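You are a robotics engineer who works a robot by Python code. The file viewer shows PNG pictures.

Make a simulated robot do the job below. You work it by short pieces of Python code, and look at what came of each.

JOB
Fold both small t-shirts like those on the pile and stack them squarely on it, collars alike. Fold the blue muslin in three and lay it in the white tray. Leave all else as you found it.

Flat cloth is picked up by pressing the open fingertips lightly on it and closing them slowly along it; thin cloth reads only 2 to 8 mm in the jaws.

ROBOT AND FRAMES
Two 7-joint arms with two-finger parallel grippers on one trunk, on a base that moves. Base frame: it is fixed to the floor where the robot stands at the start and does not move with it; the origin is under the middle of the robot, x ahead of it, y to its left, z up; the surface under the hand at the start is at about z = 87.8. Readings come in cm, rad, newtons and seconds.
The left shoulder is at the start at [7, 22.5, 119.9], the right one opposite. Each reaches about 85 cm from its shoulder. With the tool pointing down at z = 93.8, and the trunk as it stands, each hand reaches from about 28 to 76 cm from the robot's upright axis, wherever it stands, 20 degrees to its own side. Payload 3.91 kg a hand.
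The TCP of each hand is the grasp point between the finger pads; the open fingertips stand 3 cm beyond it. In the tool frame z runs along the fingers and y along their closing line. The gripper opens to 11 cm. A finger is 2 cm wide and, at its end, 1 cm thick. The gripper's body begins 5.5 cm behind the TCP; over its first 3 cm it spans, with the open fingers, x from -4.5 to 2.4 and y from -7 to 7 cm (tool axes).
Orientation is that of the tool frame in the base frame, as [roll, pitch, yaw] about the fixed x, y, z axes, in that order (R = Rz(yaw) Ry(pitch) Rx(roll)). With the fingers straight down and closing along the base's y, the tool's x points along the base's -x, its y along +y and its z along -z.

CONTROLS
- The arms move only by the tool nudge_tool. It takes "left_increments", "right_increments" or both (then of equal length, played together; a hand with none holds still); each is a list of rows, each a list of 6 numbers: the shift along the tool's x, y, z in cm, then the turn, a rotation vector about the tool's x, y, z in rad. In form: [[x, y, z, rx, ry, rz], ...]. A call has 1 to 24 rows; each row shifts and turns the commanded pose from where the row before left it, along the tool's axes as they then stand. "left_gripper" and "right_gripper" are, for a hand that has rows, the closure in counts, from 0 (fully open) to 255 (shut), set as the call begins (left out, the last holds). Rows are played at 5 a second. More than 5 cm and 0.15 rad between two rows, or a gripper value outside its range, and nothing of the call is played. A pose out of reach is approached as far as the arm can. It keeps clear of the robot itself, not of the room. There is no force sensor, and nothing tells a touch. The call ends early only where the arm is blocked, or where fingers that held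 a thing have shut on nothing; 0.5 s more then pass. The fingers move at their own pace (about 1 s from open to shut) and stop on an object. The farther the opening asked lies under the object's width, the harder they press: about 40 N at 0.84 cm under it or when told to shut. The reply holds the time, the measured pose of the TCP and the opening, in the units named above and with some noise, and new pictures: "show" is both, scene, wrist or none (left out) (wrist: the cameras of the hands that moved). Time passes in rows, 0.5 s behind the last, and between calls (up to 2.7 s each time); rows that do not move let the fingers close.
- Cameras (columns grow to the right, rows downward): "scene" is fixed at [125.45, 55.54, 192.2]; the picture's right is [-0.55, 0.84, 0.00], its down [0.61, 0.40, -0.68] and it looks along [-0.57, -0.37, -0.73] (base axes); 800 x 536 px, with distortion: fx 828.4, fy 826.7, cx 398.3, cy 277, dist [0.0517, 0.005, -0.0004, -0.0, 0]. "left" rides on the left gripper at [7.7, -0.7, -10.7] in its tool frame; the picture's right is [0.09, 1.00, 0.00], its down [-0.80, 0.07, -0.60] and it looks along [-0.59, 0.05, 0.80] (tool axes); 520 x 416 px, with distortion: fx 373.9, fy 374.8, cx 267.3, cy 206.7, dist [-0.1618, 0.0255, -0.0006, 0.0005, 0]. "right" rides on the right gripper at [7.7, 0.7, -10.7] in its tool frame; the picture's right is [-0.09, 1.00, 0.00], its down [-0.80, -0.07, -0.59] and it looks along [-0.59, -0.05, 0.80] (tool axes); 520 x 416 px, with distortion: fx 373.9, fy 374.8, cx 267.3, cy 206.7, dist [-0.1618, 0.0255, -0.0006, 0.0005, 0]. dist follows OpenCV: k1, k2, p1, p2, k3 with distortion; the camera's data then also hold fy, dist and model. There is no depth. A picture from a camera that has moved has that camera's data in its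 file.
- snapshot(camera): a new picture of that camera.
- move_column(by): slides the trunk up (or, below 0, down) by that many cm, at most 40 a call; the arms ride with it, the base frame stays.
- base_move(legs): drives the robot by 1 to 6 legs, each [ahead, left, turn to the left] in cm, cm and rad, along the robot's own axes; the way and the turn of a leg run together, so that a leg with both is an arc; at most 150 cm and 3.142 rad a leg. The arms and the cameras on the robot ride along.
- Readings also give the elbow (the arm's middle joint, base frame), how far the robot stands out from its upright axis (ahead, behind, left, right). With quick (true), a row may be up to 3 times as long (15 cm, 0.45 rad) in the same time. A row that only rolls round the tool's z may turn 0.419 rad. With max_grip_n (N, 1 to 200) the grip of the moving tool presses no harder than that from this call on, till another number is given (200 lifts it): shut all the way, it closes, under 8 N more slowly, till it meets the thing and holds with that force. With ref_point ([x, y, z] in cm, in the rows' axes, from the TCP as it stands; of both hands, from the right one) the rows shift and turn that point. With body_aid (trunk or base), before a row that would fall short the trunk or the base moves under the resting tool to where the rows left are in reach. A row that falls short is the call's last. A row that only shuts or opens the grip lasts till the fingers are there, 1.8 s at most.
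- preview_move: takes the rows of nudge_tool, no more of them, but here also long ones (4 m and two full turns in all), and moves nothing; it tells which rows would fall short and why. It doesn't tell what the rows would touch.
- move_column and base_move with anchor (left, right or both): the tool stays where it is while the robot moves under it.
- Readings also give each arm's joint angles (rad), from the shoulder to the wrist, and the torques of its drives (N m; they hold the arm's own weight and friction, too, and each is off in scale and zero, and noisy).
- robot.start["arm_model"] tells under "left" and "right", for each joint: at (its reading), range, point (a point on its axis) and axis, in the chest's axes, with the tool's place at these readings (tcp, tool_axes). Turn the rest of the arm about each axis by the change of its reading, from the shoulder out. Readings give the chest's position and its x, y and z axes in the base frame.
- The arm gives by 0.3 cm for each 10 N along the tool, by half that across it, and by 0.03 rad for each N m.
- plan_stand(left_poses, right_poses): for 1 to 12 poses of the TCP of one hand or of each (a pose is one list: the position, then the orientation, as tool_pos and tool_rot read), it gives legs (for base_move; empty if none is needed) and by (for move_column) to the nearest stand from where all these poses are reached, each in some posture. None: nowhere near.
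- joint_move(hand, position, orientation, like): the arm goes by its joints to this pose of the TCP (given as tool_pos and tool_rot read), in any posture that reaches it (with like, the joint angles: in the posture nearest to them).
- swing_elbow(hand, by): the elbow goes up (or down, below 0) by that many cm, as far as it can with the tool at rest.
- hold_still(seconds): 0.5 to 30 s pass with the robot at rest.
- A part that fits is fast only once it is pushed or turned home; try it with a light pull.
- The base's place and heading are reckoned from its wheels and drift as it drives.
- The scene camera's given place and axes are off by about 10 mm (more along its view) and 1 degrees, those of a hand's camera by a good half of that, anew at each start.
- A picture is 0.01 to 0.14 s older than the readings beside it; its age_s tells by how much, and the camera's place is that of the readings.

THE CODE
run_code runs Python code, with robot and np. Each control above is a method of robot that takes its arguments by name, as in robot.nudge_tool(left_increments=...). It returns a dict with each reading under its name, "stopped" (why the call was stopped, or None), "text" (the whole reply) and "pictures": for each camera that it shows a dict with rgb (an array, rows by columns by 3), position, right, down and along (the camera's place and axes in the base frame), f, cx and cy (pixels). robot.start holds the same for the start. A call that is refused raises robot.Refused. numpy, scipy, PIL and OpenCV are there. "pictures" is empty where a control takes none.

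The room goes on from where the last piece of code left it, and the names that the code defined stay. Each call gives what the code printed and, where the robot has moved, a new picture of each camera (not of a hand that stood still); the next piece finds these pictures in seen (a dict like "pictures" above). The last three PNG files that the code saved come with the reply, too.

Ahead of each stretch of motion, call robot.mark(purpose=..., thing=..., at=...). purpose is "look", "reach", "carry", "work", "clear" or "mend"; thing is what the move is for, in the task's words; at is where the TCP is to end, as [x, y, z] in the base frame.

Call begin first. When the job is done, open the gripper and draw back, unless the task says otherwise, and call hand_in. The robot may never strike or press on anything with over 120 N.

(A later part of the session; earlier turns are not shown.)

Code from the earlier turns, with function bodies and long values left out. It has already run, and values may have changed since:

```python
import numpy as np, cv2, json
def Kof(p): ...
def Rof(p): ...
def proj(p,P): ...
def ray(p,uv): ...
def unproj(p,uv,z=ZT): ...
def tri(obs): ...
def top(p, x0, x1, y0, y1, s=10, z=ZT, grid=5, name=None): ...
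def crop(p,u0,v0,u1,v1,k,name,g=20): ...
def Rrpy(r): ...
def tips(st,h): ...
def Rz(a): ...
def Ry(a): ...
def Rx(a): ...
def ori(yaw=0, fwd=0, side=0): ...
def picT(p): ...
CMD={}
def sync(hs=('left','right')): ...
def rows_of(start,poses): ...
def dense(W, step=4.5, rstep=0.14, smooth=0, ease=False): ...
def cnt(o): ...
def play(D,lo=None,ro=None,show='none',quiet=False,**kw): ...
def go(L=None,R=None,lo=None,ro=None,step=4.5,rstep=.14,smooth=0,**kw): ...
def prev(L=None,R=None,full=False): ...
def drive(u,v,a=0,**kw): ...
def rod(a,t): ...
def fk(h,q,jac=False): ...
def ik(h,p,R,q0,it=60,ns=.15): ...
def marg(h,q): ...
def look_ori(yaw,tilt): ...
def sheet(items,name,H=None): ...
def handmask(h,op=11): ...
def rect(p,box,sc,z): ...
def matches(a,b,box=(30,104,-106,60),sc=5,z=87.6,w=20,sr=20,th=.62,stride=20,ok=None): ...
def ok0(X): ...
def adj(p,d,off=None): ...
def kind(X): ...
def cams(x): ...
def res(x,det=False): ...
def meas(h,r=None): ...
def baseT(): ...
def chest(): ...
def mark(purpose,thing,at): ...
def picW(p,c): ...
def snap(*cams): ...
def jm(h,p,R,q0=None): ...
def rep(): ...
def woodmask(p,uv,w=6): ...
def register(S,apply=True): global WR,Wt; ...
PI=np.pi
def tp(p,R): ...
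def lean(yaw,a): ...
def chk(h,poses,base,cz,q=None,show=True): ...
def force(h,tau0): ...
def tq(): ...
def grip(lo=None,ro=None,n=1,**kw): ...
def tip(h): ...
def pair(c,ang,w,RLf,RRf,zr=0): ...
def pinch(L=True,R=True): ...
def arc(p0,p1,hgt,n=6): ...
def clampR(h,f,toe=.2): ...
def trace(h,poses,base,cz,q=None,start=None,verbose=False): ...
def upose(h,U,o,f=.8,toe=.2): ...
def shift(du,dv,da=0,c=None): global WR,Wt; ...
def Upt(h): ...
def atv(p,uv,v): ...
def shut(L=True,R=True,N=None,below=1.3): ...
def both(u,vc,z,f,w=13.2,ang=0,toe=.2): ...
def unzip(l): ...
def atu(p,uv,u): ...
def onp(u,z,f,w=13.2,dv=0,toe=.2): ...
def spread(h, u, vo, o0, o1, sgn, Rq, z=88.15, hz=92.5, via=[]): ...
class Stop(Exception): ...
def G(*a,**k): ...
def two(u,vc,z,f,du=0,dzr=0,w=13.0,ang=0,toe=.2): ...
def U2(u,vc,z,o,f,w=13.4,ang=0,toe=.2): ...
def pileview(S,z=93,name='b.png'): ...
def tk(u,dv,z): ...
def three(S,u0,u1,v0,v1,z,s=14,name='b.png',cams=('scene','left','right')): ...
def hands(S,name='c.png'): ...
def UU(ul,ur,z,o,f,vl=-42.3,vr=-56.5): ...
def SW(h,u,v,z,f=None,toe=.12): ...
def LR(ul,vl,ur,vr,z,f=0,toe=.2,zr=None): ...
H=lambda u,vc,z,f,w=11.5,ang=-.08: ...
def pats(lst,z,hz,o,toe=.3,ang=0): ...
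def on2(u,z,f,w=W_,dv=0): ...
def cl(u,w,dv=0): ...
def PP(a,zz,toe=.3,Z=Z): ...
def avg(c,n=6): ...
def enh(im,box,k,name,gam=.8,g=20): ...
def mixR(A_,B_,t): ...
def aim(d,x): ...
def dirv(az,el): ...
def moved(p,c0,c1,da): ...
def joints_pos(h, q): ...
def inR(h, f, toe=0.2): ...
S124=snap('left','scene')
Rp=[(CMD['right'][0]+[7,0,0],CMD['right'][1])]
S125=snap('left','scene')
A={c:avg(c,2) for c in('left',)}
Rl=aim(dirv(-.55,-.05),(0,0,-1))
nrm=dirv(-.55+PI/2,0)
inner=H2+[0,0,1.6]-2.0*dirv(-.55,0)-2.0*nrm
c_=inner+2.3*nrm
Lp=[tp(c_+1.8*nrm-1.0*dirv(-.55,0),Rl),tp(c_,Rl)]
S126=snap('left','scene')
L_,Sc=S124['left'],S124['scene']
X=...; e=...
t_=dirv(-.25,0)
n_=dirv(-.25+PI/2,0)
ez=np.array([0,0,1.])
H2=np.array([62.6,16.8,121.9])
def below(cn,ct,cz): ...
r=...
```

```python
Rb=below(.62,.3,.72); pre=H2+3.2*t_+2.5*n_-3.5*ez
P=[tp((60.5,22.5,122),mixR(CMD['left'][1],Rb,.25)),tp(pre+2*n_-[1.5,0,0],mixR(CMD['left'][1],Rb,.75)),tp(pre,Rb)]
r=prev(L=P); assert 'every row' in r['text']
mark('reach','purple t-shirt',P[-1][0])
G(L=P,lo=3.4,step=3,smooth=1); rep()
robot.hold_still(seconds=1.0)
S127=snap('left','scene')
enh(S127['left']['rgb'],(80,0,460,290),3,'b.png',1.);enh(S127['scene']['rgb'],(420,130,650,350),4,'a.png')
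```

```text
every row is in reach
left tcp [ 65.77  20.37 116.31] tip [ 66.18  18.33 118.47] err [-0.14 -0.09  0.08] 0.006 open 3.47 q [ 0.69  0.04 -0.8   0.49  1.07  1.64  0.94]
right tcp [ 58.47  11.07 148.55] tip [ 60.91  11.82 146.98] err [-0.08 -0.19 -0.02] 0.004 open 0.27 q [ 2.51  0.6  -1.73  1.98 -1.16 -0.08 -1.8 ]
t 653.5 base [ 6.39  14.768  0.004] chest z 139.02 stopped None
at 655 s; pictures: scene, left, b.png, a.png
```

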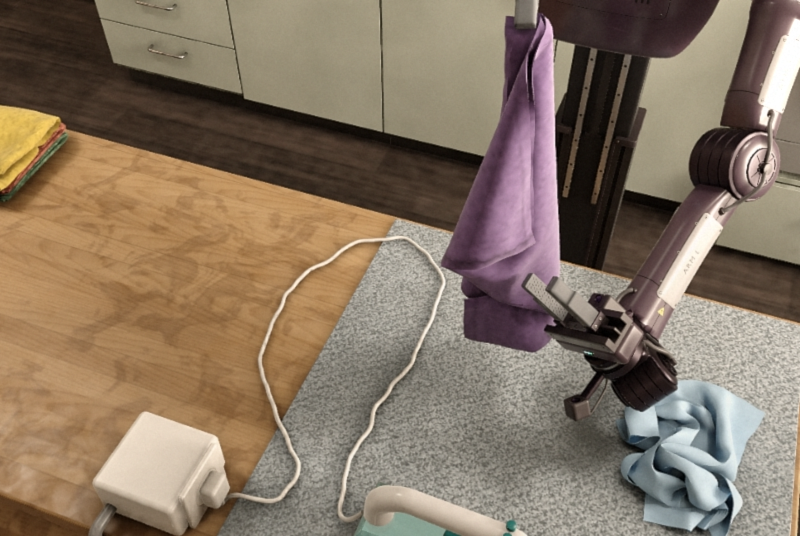

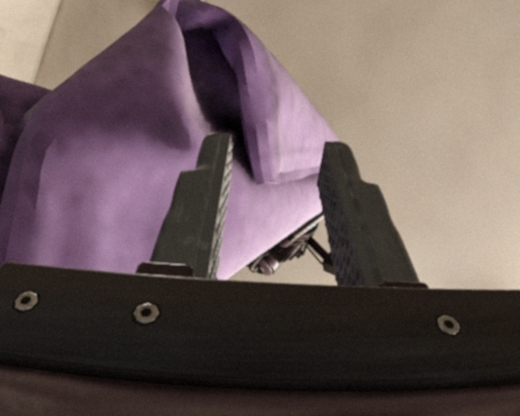

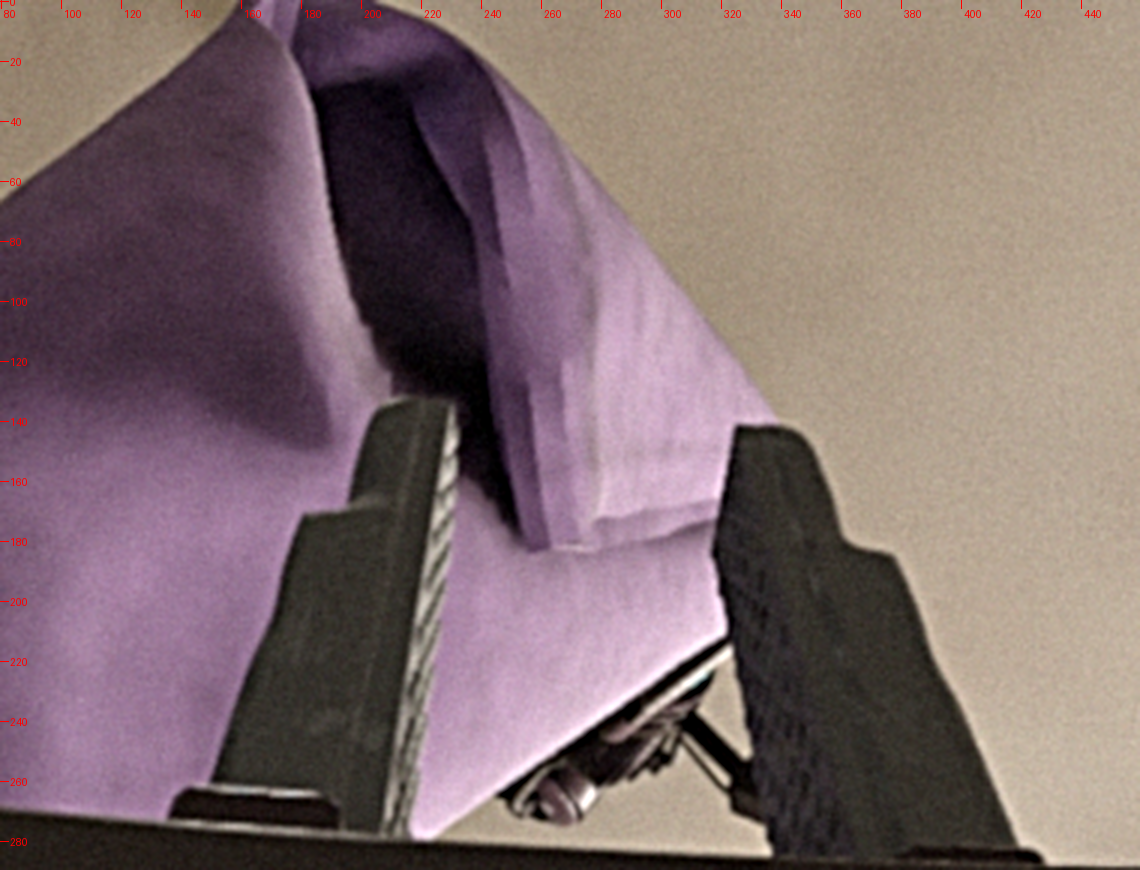

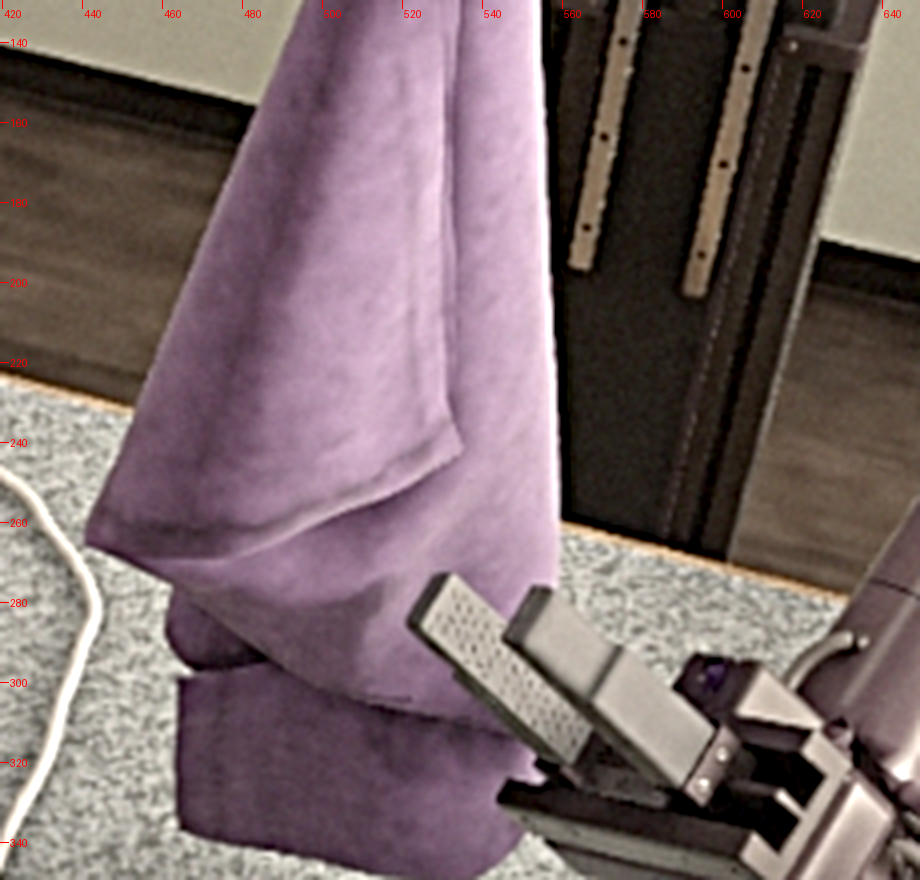

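```python
S128=snap('left','scene');L_,Sc=S128['left'],S128['scene']
enh(L_['rgb'],(120,0,380,250),3,'b.png',1.);enh(Sc['rgb'],(420,200,600,330),4,'a.png')
X,e=tri([(L_,(258,183)),(Sc,(535,243))]);print(X.round(2),e)
for uv in[(258,183),(248,140),(243,100),(240,60),(275,175),(275,100)]: print(uv,unproj(L_,uv,X[2]).round(1))
for uv in[(205,125),(190,80),(182,35),(235,165)]: print(uv,[unproj(L_,uv,z)[0].round(1).tolist() for z in(117,119,121)],[proj(Sc,unproj(L_,uv,z))[0].round(0).tolist() for z in(117,119,121)])
```

```text
[ 63.59  16.59 121.65] [0.10562606769027055, 0.10562606769025233]
(258, 183) [[ 63.6  16.5 121.7]]
(248, 140) [[ 65.   14.7 121.7]]
(243, 100) [[ 66.5  13.2 121.7]]
(240, 60) [[ 68.1  11.7 121.7]]
(275, 175) [[ 64.6  17.1 121.7]]
(275, 100) [[ 67.5  14.9 121.7]]
(205, 125) [[66.0, 15.5, 117.0], [65.1, 13.9, 119.0], [64.3, 12.2, 121.0]] [[515.0, 281.0], [506.0, 262.0], [496.0, 242.0]]
(190, 80) [[67.0, 13.7, 117.0], [66.4, 11.7, 119.0], [65.7, 9.8, 121.0]] [[498.0, 283.0], [485.0, 264.0], [472.0, 244.0]]
(182, 35) [[68.3, 12.1, 117.0], [67.9, 9.9, 119.0], [67.5, 7.6, 121.0]] [[482.0, 287.0], [466.0, 269.0], [450.0, 250.0]]
(235, 165) [[65.6, 17.7, 117.0], [64.7, 16.4, 119.0], [63.8, 15.1, 121.0]] [[534.0, 284.0], [528.0, 265.0], [521.0, 245.0]]
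at 655 s; pictures: b.png, a.png
```

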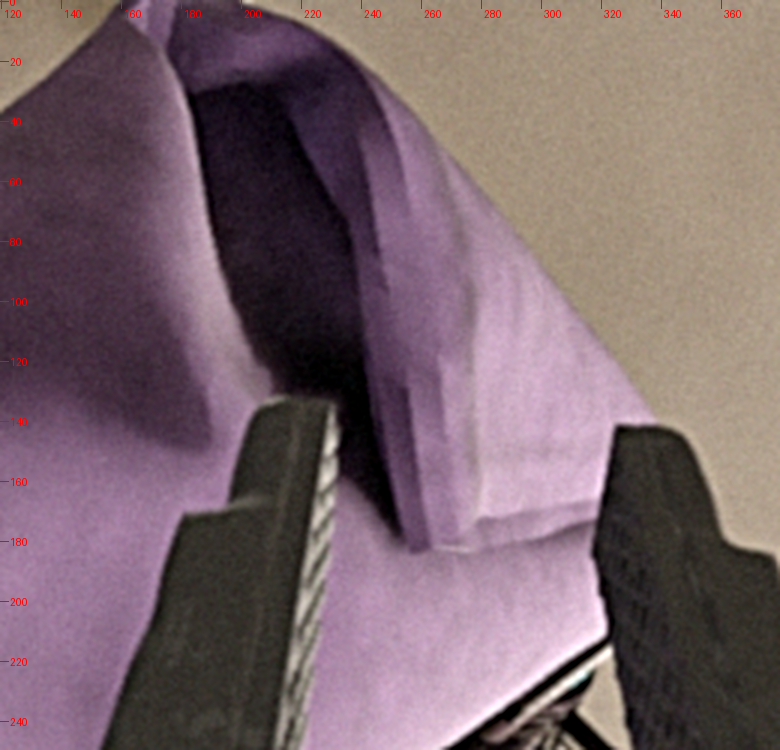

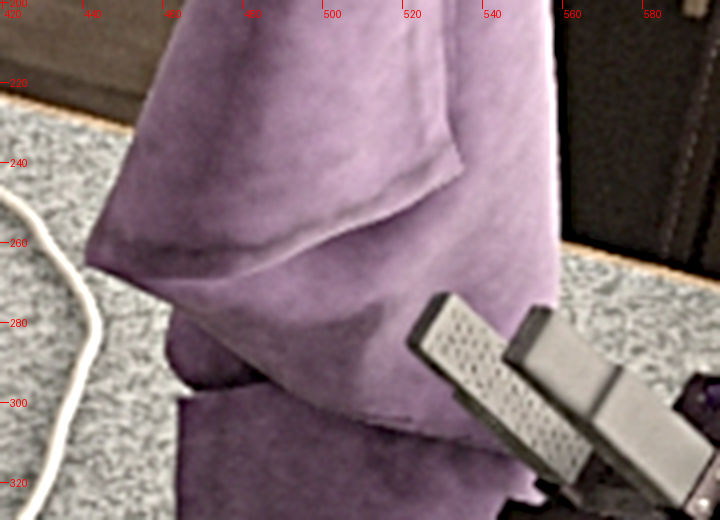

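```python
cv=np.array([62.3,12.3,147.]); p,R=CMD['right']; Z=Rz(.42)
Rp=[(Z@(p-cv)+cv+[.6,-.6,0],Z@R)]
r=prev(R=Rp); assert 'every row' in r['text']
mark('work','purple t-shirt',Rp[-1][0])
G(R=Rp,rstep=.045); robot.hold_still(seconds=1.5)
for i in range(3):
    S129=snap('left','scene');L_,Sc=S129['left'],S129['scene']
    enh(L_['rgb'],(120,0,400,280),2,f'_{i}.png',1.)
sheet(['_0.png','_1.png','_2.png'],'c.png')
enh(L_['rgb'],(120,0,400,280),3,'b.png',1.);enh(Sc['rgb'],(420,200,600,330),4,'a.png')
```

```text
every row is in reach
at 660 s; pictures: scene, right, c.png, b.png, a.png
```

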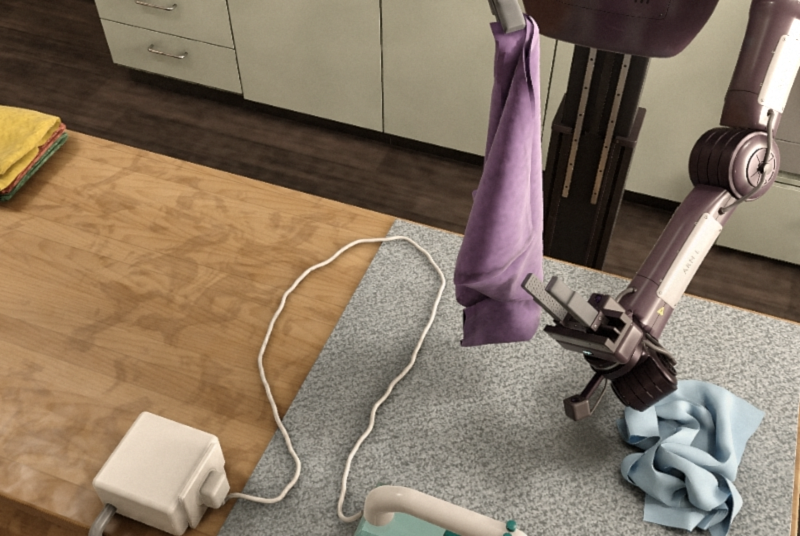

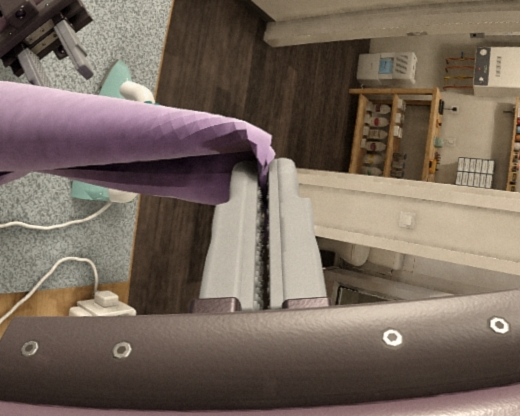

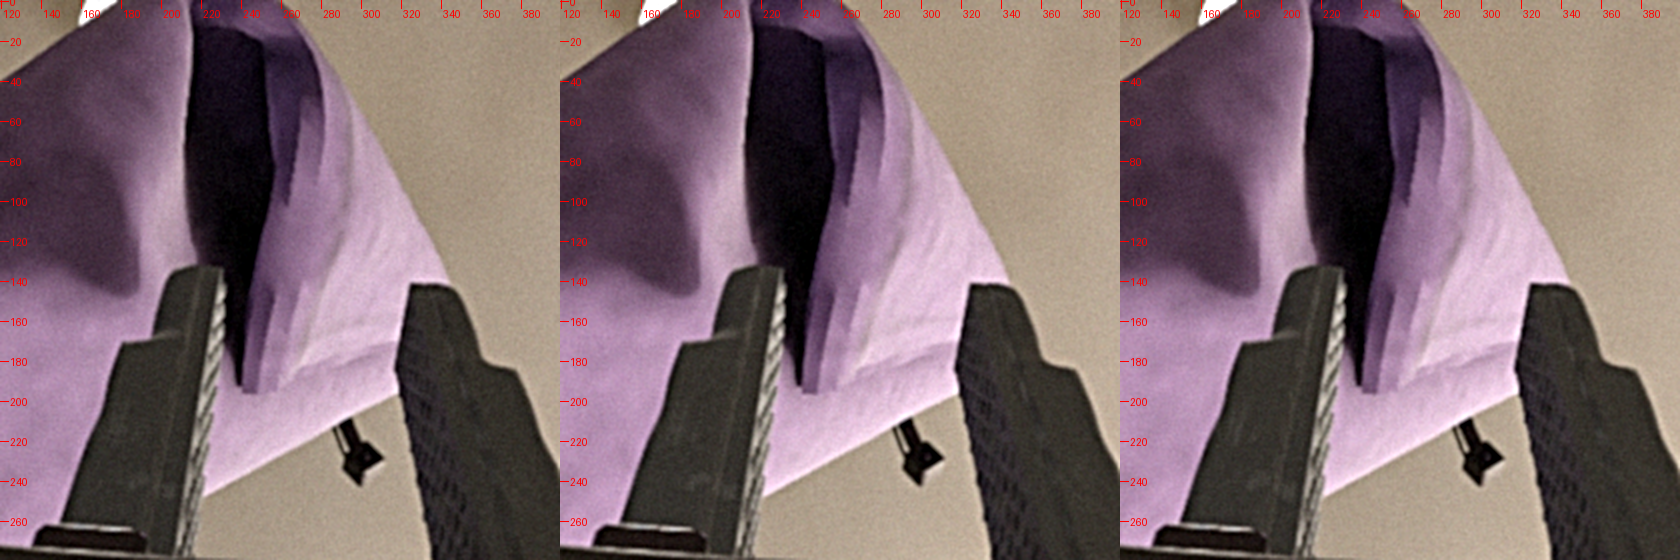

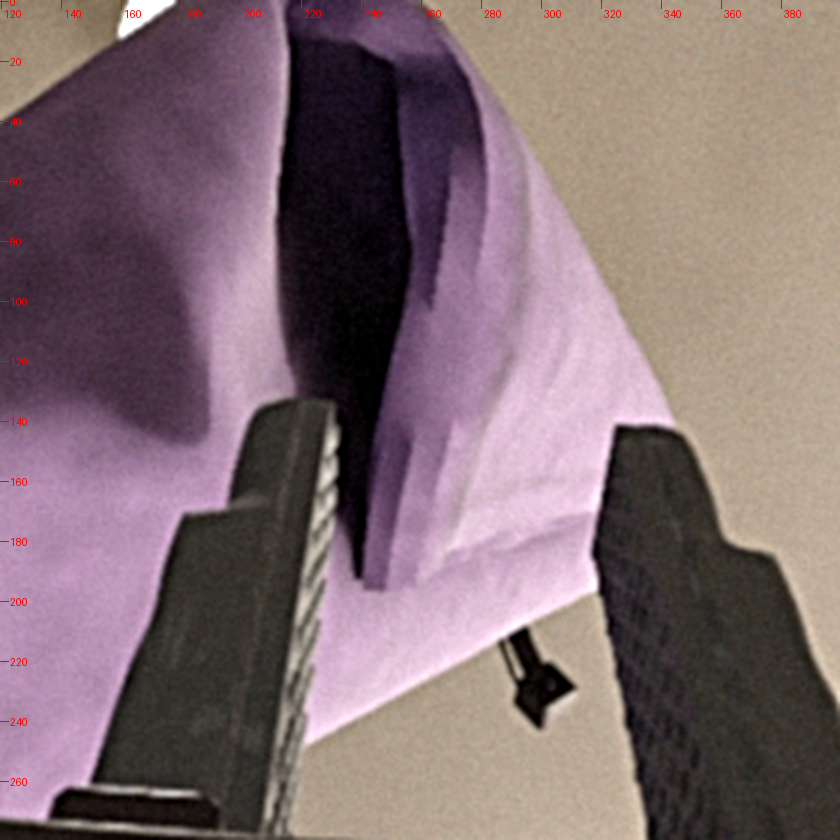

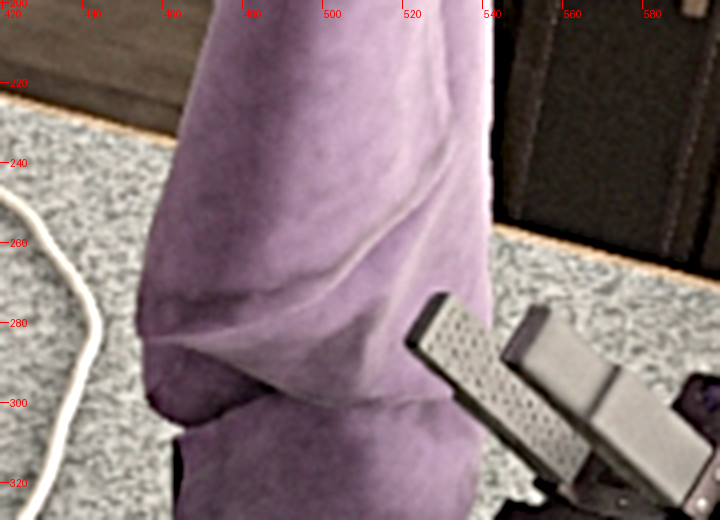

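```python
for uv in[(245,196),(250,150),(258,110),(262,70)]: print(uv,unproj(L_,uv,121.65).round(1))
H2=unproj(L_,(245,196),121.65)[0]; E4=unproj(L_,(257,115),121.65)[0]; print(proj(Sc,H2),np.linalg.norm(E4-H2))
print([unproj(L_,(213,100),z)[0].round(1) for z in(117,118,119)])
t2=(E4-H2)/np.linalg.norm(E4-H2); n2=np.cross(ez,t2); d=Rb[:,2]; y=Rb[:,1]*np.sign(Rb[2,1]); print(t2,d,y)
# inner finger face passes 0.75 cm under the edge; opening 3.4 -> edge lies 0.95 off the centre line
tipc=E4+2.0*d+(1.7-.75)*y
print('tips',tipc,'inner back',tipc-2.7*y, 'n',(tipc-2.7*y-H2)@n2)
P=[tp(tipc-3.6*d,Rb),tp(tipc,Rb)]
r=prev(L=P); assert 'every row' in r['text']
mark('reach','purple t-shirt',P[-1][0])
G(L=P,step=1.3); rep()
S130=snap('left','scene')
enh(S130['left']['rgb'],(120,0,400,280),3,'b.png',1.);enh(S130['scene']['rgb'],(420,200,600,330),4,'a.png')
```

```text
(245, 196) [[ 62.6  16.2 121.6]]
(250, 150) [[ 64.7  15.  121.6]]
(258, 110) [[ 66.6  14.2 121.6]]
(262, 70) [[ 68.4  13.2 121.6]]
[[533.03046474 236.50480859]] 4.235546904155583
[array([ 67. ,  15.2, 117. ]), array([ 66.6,  14.4, 118. ]), array([ 66.3,  13.5, 119. ])]
[ 0.89918971 -0.43755899  0.        ] [ 0.13778018 -0.6773899   0.72260608] [0.42555821 0.69927731 0.57437919]
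tips [ 67.05410538  13.63682872 123.6408724 ] inner back [ 65.90509821  11.74877999 122.09004858] n -2.523862246936874
every row is in reach
left tcp [ 66.48  15.52 121.56] tip [ 66.89  13.5  123.73] err [-0.16 -0.15  0.09] 0.004 open 3.47 q [ 0.78  0.05 -1.11  0.58  1.27  1.31  1.04]
right tcp [ 59.76   9.22 148.57] tip [ 61.68  10.9  146.99] err [-0.14 -0.   -0.  ] 0.005 open 0.27 q [ 2.4   0.86 -1.74  1.94 -0.86  0.17 -2.32]
t 661.9 base [ 6.39  14.768  0.004] chest z 139.01 stopped None
at 662 s; pictures: scene, left, b.png, a.png
```

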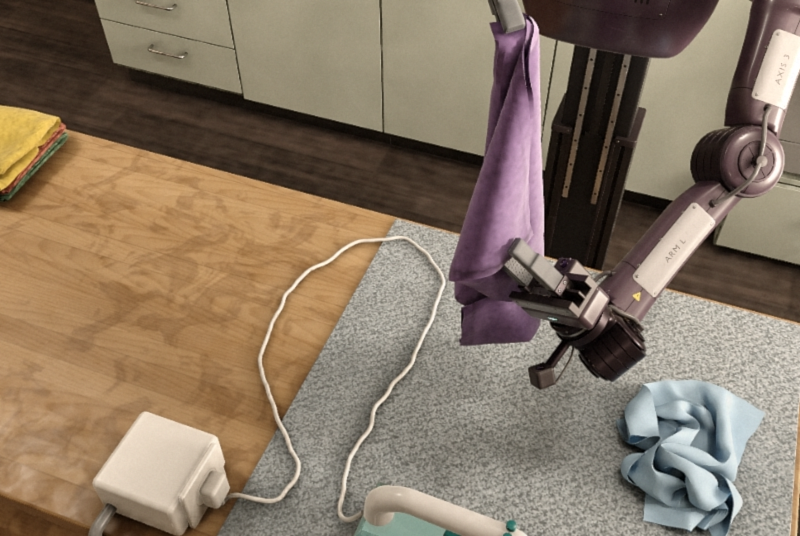

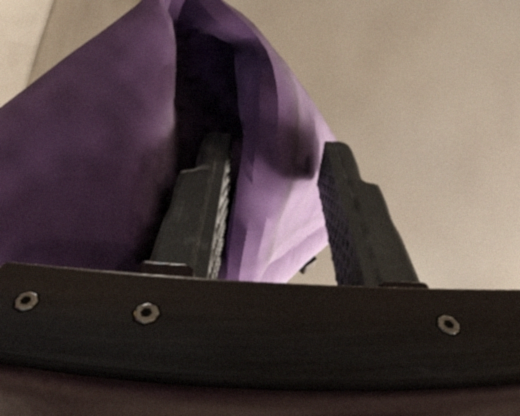

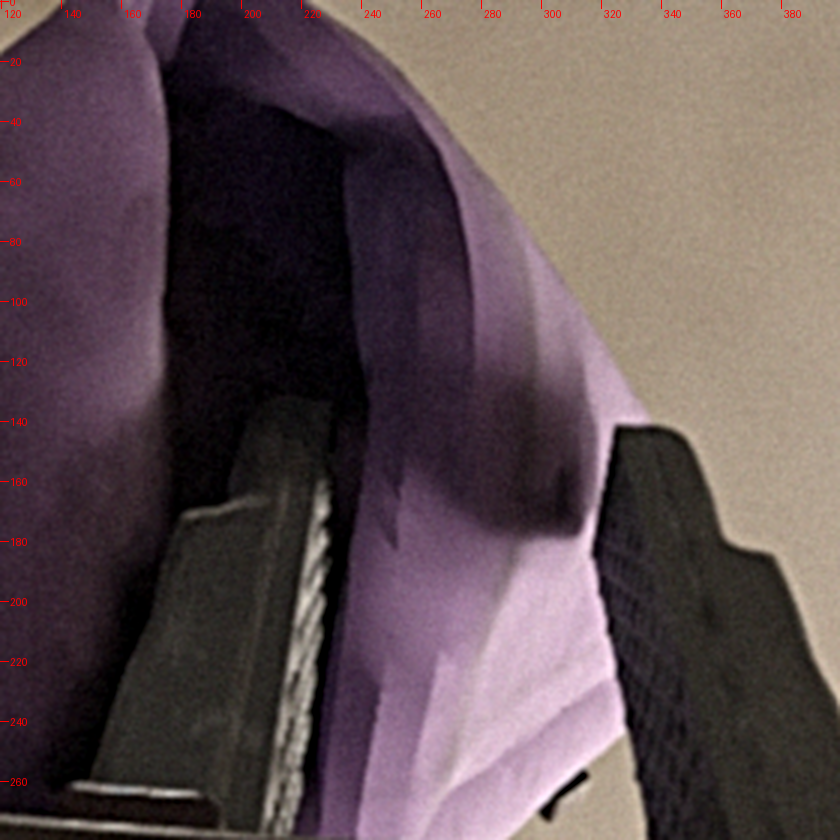

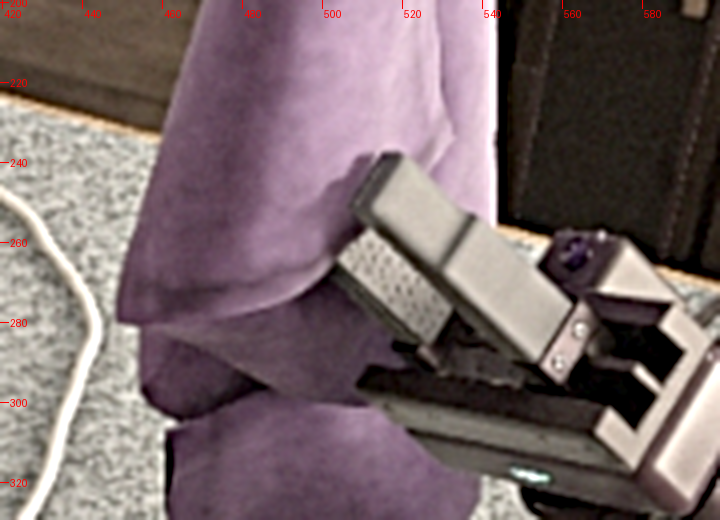

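```python
P=[tp(tipc-1.9*t2+.7*n2+.8*ez,Rb)]
G(L=P,step=1.0)
S131=snap('left','scene')
shut(R=False,N=25,below=.1)
S132=snap('left','scene')
enh(S131['left']['rgb'],(120,0,400,280),2,'_0.png',1.);enh(S132['left']['rgb'],(120,0,400,280),2,'_1.png',1.);enh(S132['scene']['rgb'],(440,190,600,330),4,'_2.png');sheet(['_0.png','_1.png','_2.png'],'c.png')
```

```text
left tcp [ 65.1   17.14 122.4 ] tip [ 65.5   15.1  124.57] err [-0.14  0.01  0.13] 0.006 open 0.27 q [ 0.78  0.21 -1.28  0.78  1.3   1.13  1.02]
right tcp [ 59.76   9.25 148.56] tip [ 61.68  10.93 146.98] err [-0.15  0.03 -0.01] 0.005 open 0.27 q [ 2.4   0.86 -1.74  1.94 -0.86  0.16 -2.32]
t 666.5 base [ 6.39  14.768  0.004] chest z 139.05 stopped None
at 667 s; pictures: scene, left, _1.png, _2.png, c.png
```

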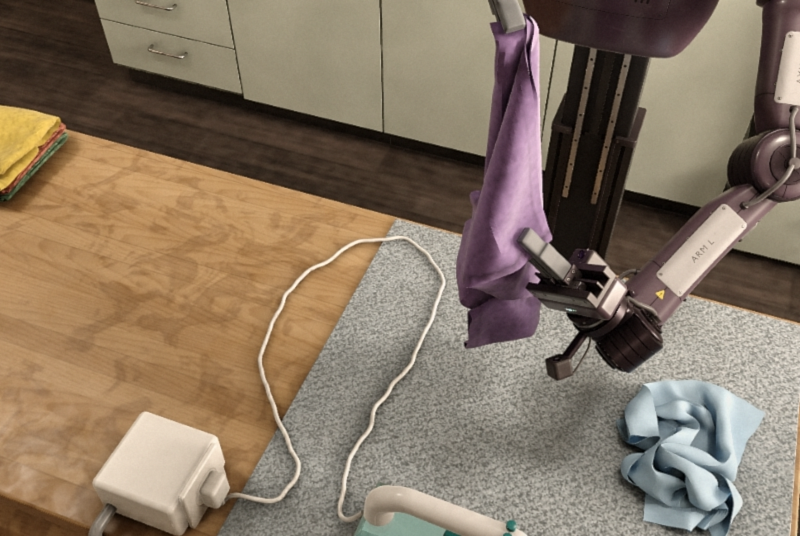

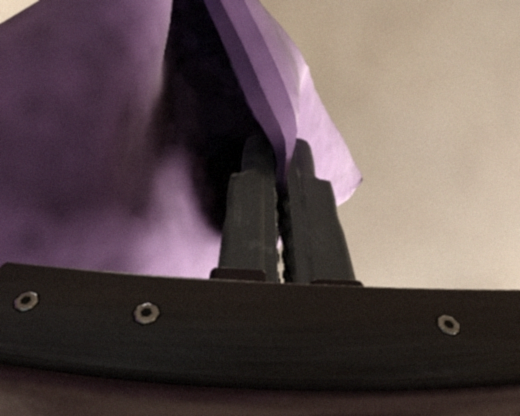

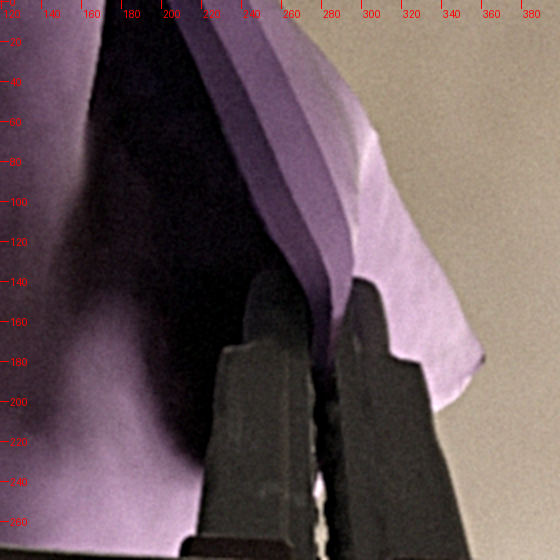

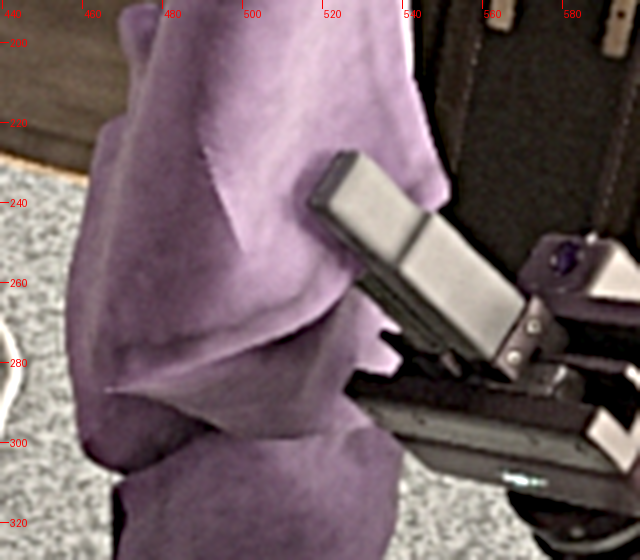

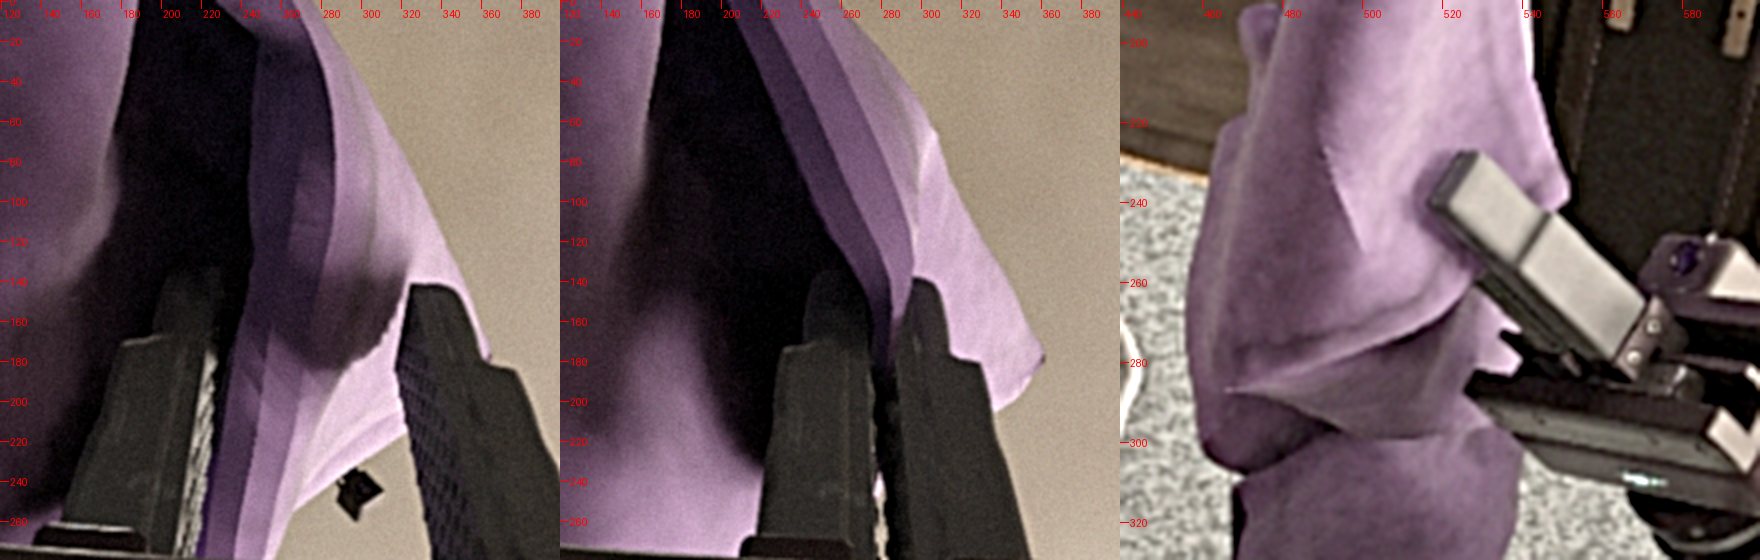

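```python
RLf=clampR('left',.3,1.0); RRf=inR('right',.7,.3)
Lp=[tp((63,24,128),mixR(Rb,RLf,.3)),tp((58,27,135),mixR(Rb,RLf,.7)),tp((53,27.5,139),RLf)]
R0_=CMD['right'][1]
Rp=[tp((60,7,144),mixR(R0_,RRf,.3)),tp((56,3.5,141),mixR(R0_,RRf,.7)),tp((53,1.5,139),RRf)]
print([round(np.linalg.norm(a[0]+3*a[1][:,2]-b[0]-3*b[1][:,2]),1) for a,b in zip(Lp,Rp)])
r=prev(L=Lp,R=Rp); trace('left',Lp,baseT(),139,verbose=True); trace('right',Rp,baseT(),139,verbose=True); assert 'every row' in r['text']
mark('work','purple t-shirt',Lp[-1][0])
G(L=Lp,R=Rp,step=3.5,rstep=.12,smooth=1); rep()
S133=snap(); hands(S133); enh(S133['scene']['rgb'],(380,0,760,360),3,'a.png')
```

```text
[np.float64(23.5), np.float64(24.3), np.float64(26.0)]
every row is in reach
left 0.66(j5)[ 1.1  1.  -1.7  1.6  0.8  0.8  0.8] 0.54(j4)[ 1.6  1.4 -1.6  2.  -0.2  0.7  0.9] 0.55(j4)[ 1.9  1.3 -1.4  2.  -0.9  0.8  1.1]
right 0.46(j5)[ 2.4  0.9 -1.7  2.  -1.   0.1 -2.2] 0.29(j5)[ 2.4  1.  -1.6  2.2 -1.2  0.2 -2.1] 0.18(j5)[ 2.4  1.  -1.7  2.2 -1.3  0.2 -1.9]
left tcp [ 52.34  30.01 140.64] tip [ 52.81  27.48 139.1 ] err [-0.18 -0.02  0.09] 0.005 open 0.27 q [ 2.17  1.29 -1.74  1.99 -0.78  0.8   1.11]
right tcp [ 50.93   0.53 141.33] tip [ 52.77   1.42 139.13] err [-0.22 -0.08  0.14] 0.011 open 0.27 q [ 2.53  1.04 -1.74  2.26 -1.24  0.24 -1.89]
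t 670.3 base [ 6.39  14.768  0.004] chest z 139.02 stopped None
at 671 s; pictures: scene, right, left, c.png, a.png
```

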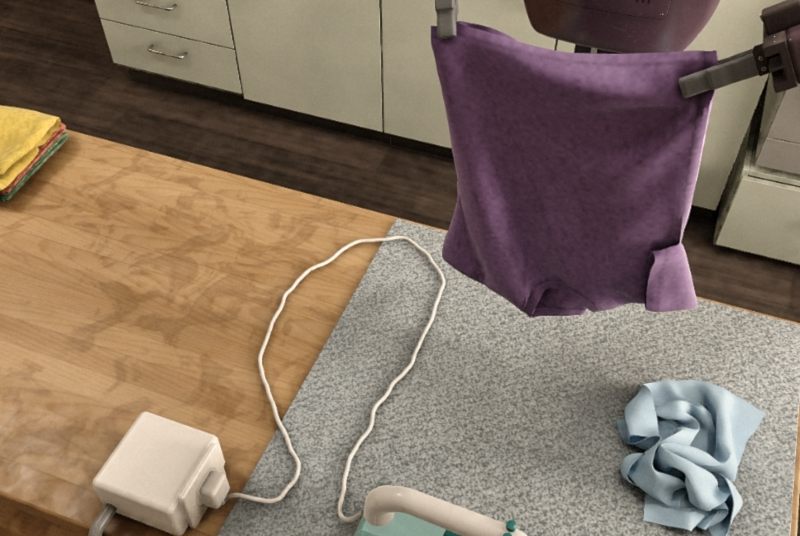

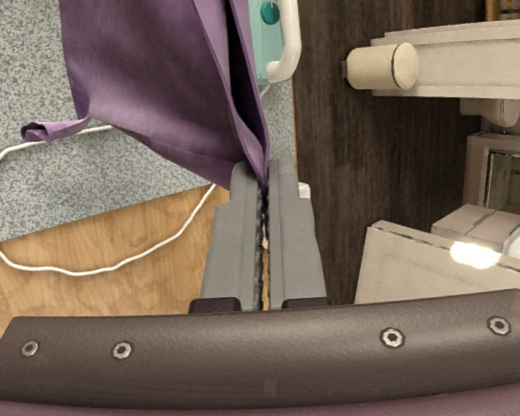

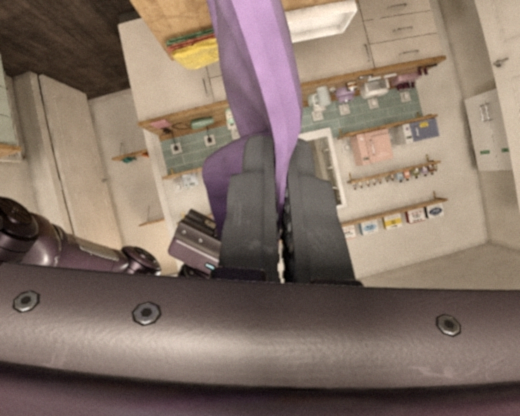

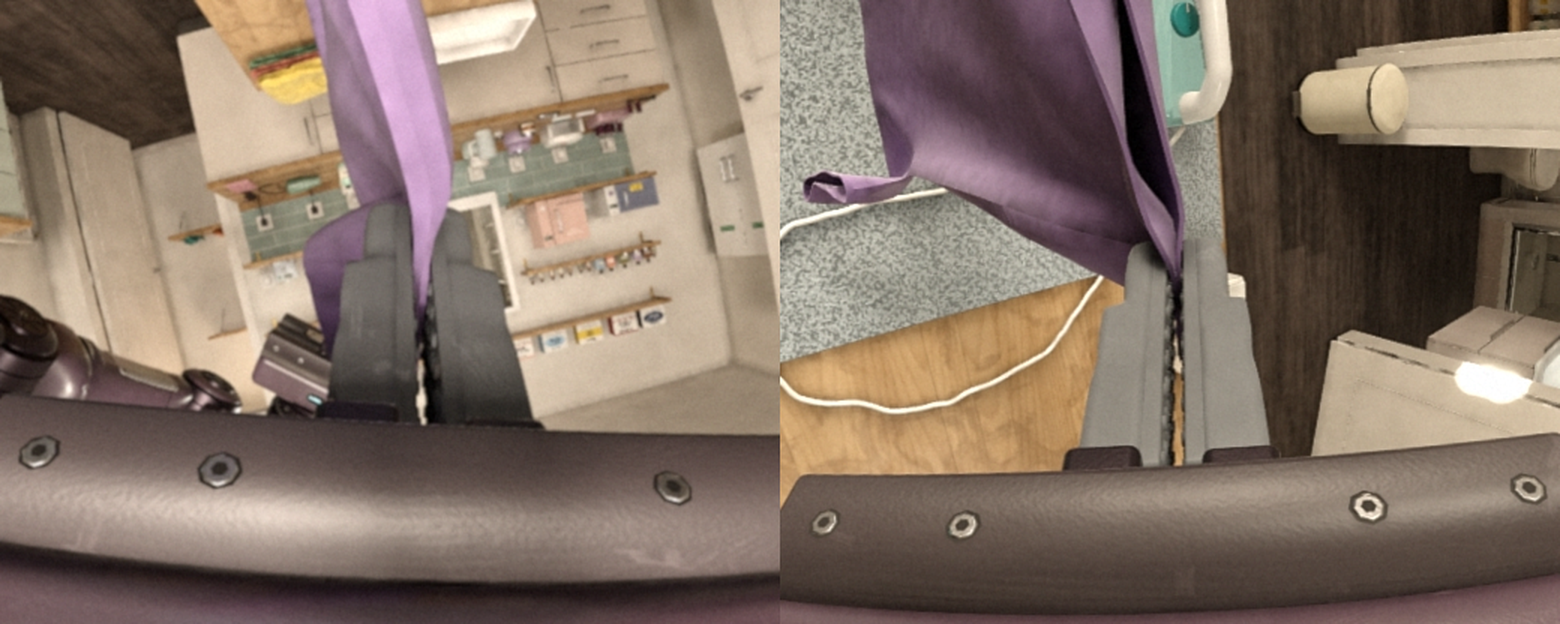

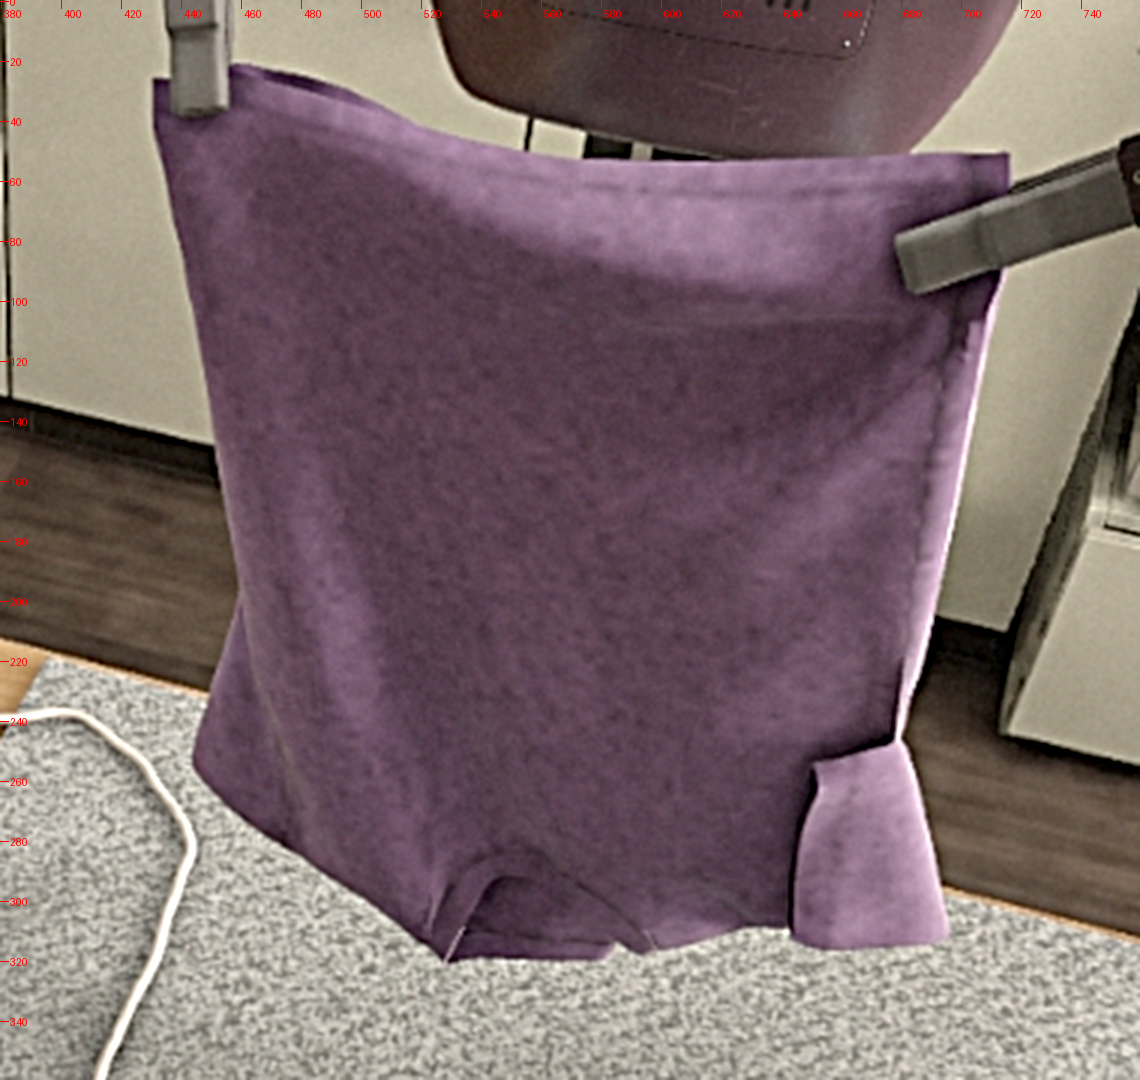

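```python
S134=snap();Sc=S134['scene']
enh(Sc['rgb'],(400,0,740,340),3,'a.png')
for n,uv in [('H1',(431,26)),('H2',(715,51)),('collarR',(528,319)),('collarL',(598,316)),('armpitL',(680,247)),('armpitR',(462,222)),('slvL low',(695,312)),('cuffL',(645,313)),('cuffL2',(650,253)),('cuffR',(444,254))]:
    print(n,[atu(Sc,uv,u)[0].round(1).tolist() for u in(50,53,56,59)])
print(tri([(Sc,(444,254)),(S134['right'],(18,126))]), tri([(Sc,(462,222)),(S134['right'],(88,115))]))
```

```text
H1 [[50.0, -1.6, 138.4], [53.0, -0.6, 140.3], [56.0, 0.5, 142.2], [59.0, 1.5, 144.1]]
H2 [[50.0, 29.7, 142.0], [53.0, 29.6, 143.8], [56.0, 29.4, 145.5], [59.0, 29.3, 147.3]]
collarR [[50.0, 15.7, 92.0], [53.0, 16.1, 95.5], [56.0, 16.4, 99.1], [59.0, 16.8, 102.6]]
collarL [[50.0, 25.6, 97.0], [53.0, 25.6, 100.4], [56.0, 25.6, 103.8], [59.0, 25.7, 107.1]]
armpitL [[50.0, 33.1, 114.1], [53.0, 32.8, 116.9], [56.0, 32.6, 119.7], [59.0, 32.4, 122.4]]
armpitR [[50.0, 4.0, 108.6], [53.0, 4.8, 111.6], [56.0, 5.6, 114.5], [59.0, 6.5, 117.5]]
slvL low [[50.0, 37.8, 103.2], [53.0, 37.4, 106.3], [56.0, 36.9, 109.5], [59.0, 36.5, 112.6]]
cuffL [[50.0, 31.6, 100.3], [53.0, 31.5, 103.6], [56.0, 31.3, 106.8], [59.0, 31.1, 110.1]]
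cuffL2 [[50.0, 29.8, 111.8], [53.0, 29.7, 114.7], [56.0, 29.6, 117.5], [59.0, 29.4, 120.4]]
cuffR [[50.0, 1.6, 101.1], [53.0, 2.5, 104.4], [56.0, 3.4, 107.6], [59.0, 4.3, 110.8]]
(array([46.55195154,  2.17651282, 97.74863194]), [1.5258820274598828, 1.525882027459879]) (array([ 52.25763257,   4.32671091, 110.79421575]), [0.30008760197811113, 0.3000876019781091])
at 674 s; pictures: a.png
```

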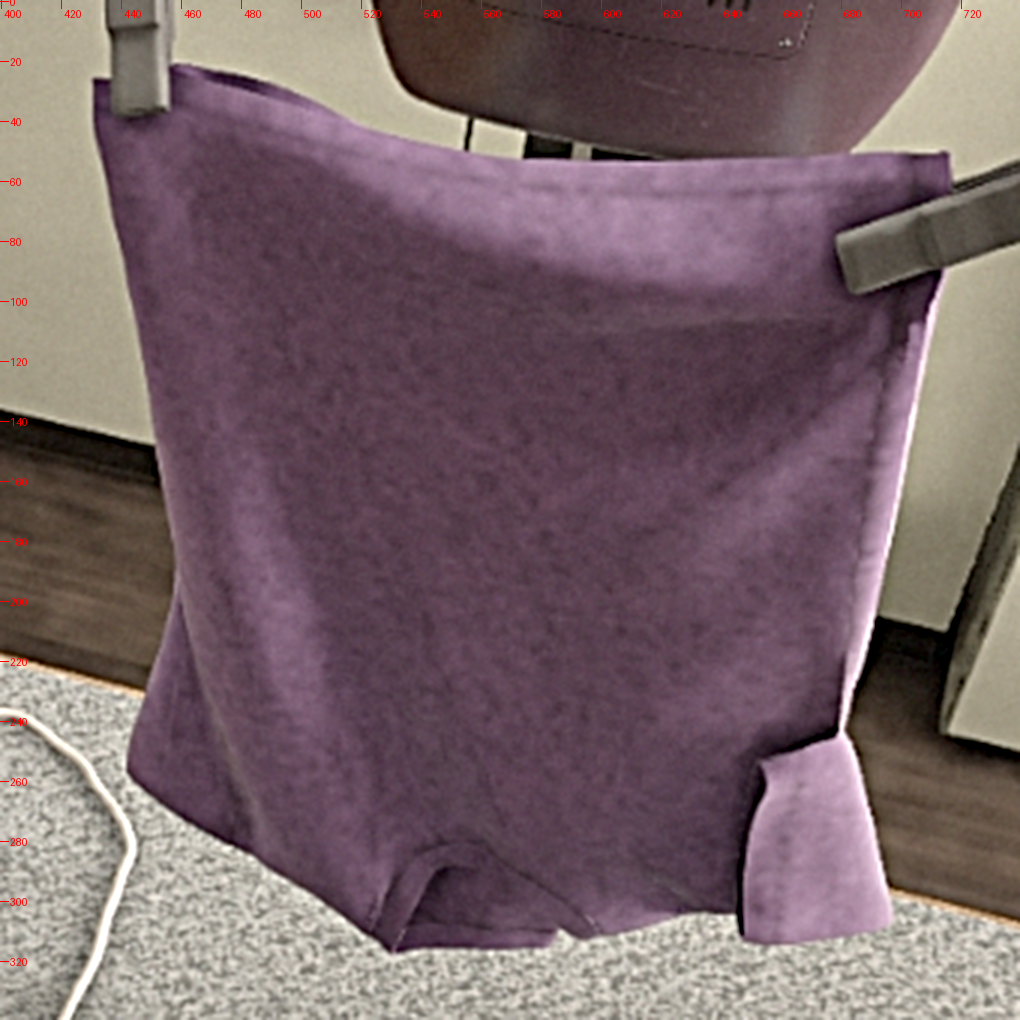

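```python
RLf=clampR('left',.15,1.0); RRf=inR('right',.55,.3)
Lp=[tp((50,28.2,134.6),RLf)];Rp=[tp((50,1.0,138),RRf)]
r=prev(L=Lp,R=Rp); assert 'every row' in r['text']
mark('carry','purple t-shirt',(39,-24,136))
G(L=Lp,R=Rp,step=2)
drive(-5,-39,0)
S135=snap(); hands(S135); enh(S135['scene']['rgb'],(80,0,420,260),3,'a.png')
```

```text
every row is in reach
left tcp [ 38.29 -21.9  136.38] tip [ 38.54 -24.42 134.77] err [0. 0. 0.] 0.0 open 0.27 q [ 2.11  1.36 -1.76  2.06 -0.82  0.83  1.14]
right tcp [ 37.26 -52.58 140.52] tip [ 38.74 -51.65 138.08] err [0. 0. 0.] 0.0 open 0.27 q [ 2.54  1.05 -1.72  2.25 -1.31  0.4  -1.86]
t 678.1 base [ -4.823 -37.646   0.011] chest z 139.02 stopped None
at 679 s; pictures: scene, right, left, c.png, a.png
```

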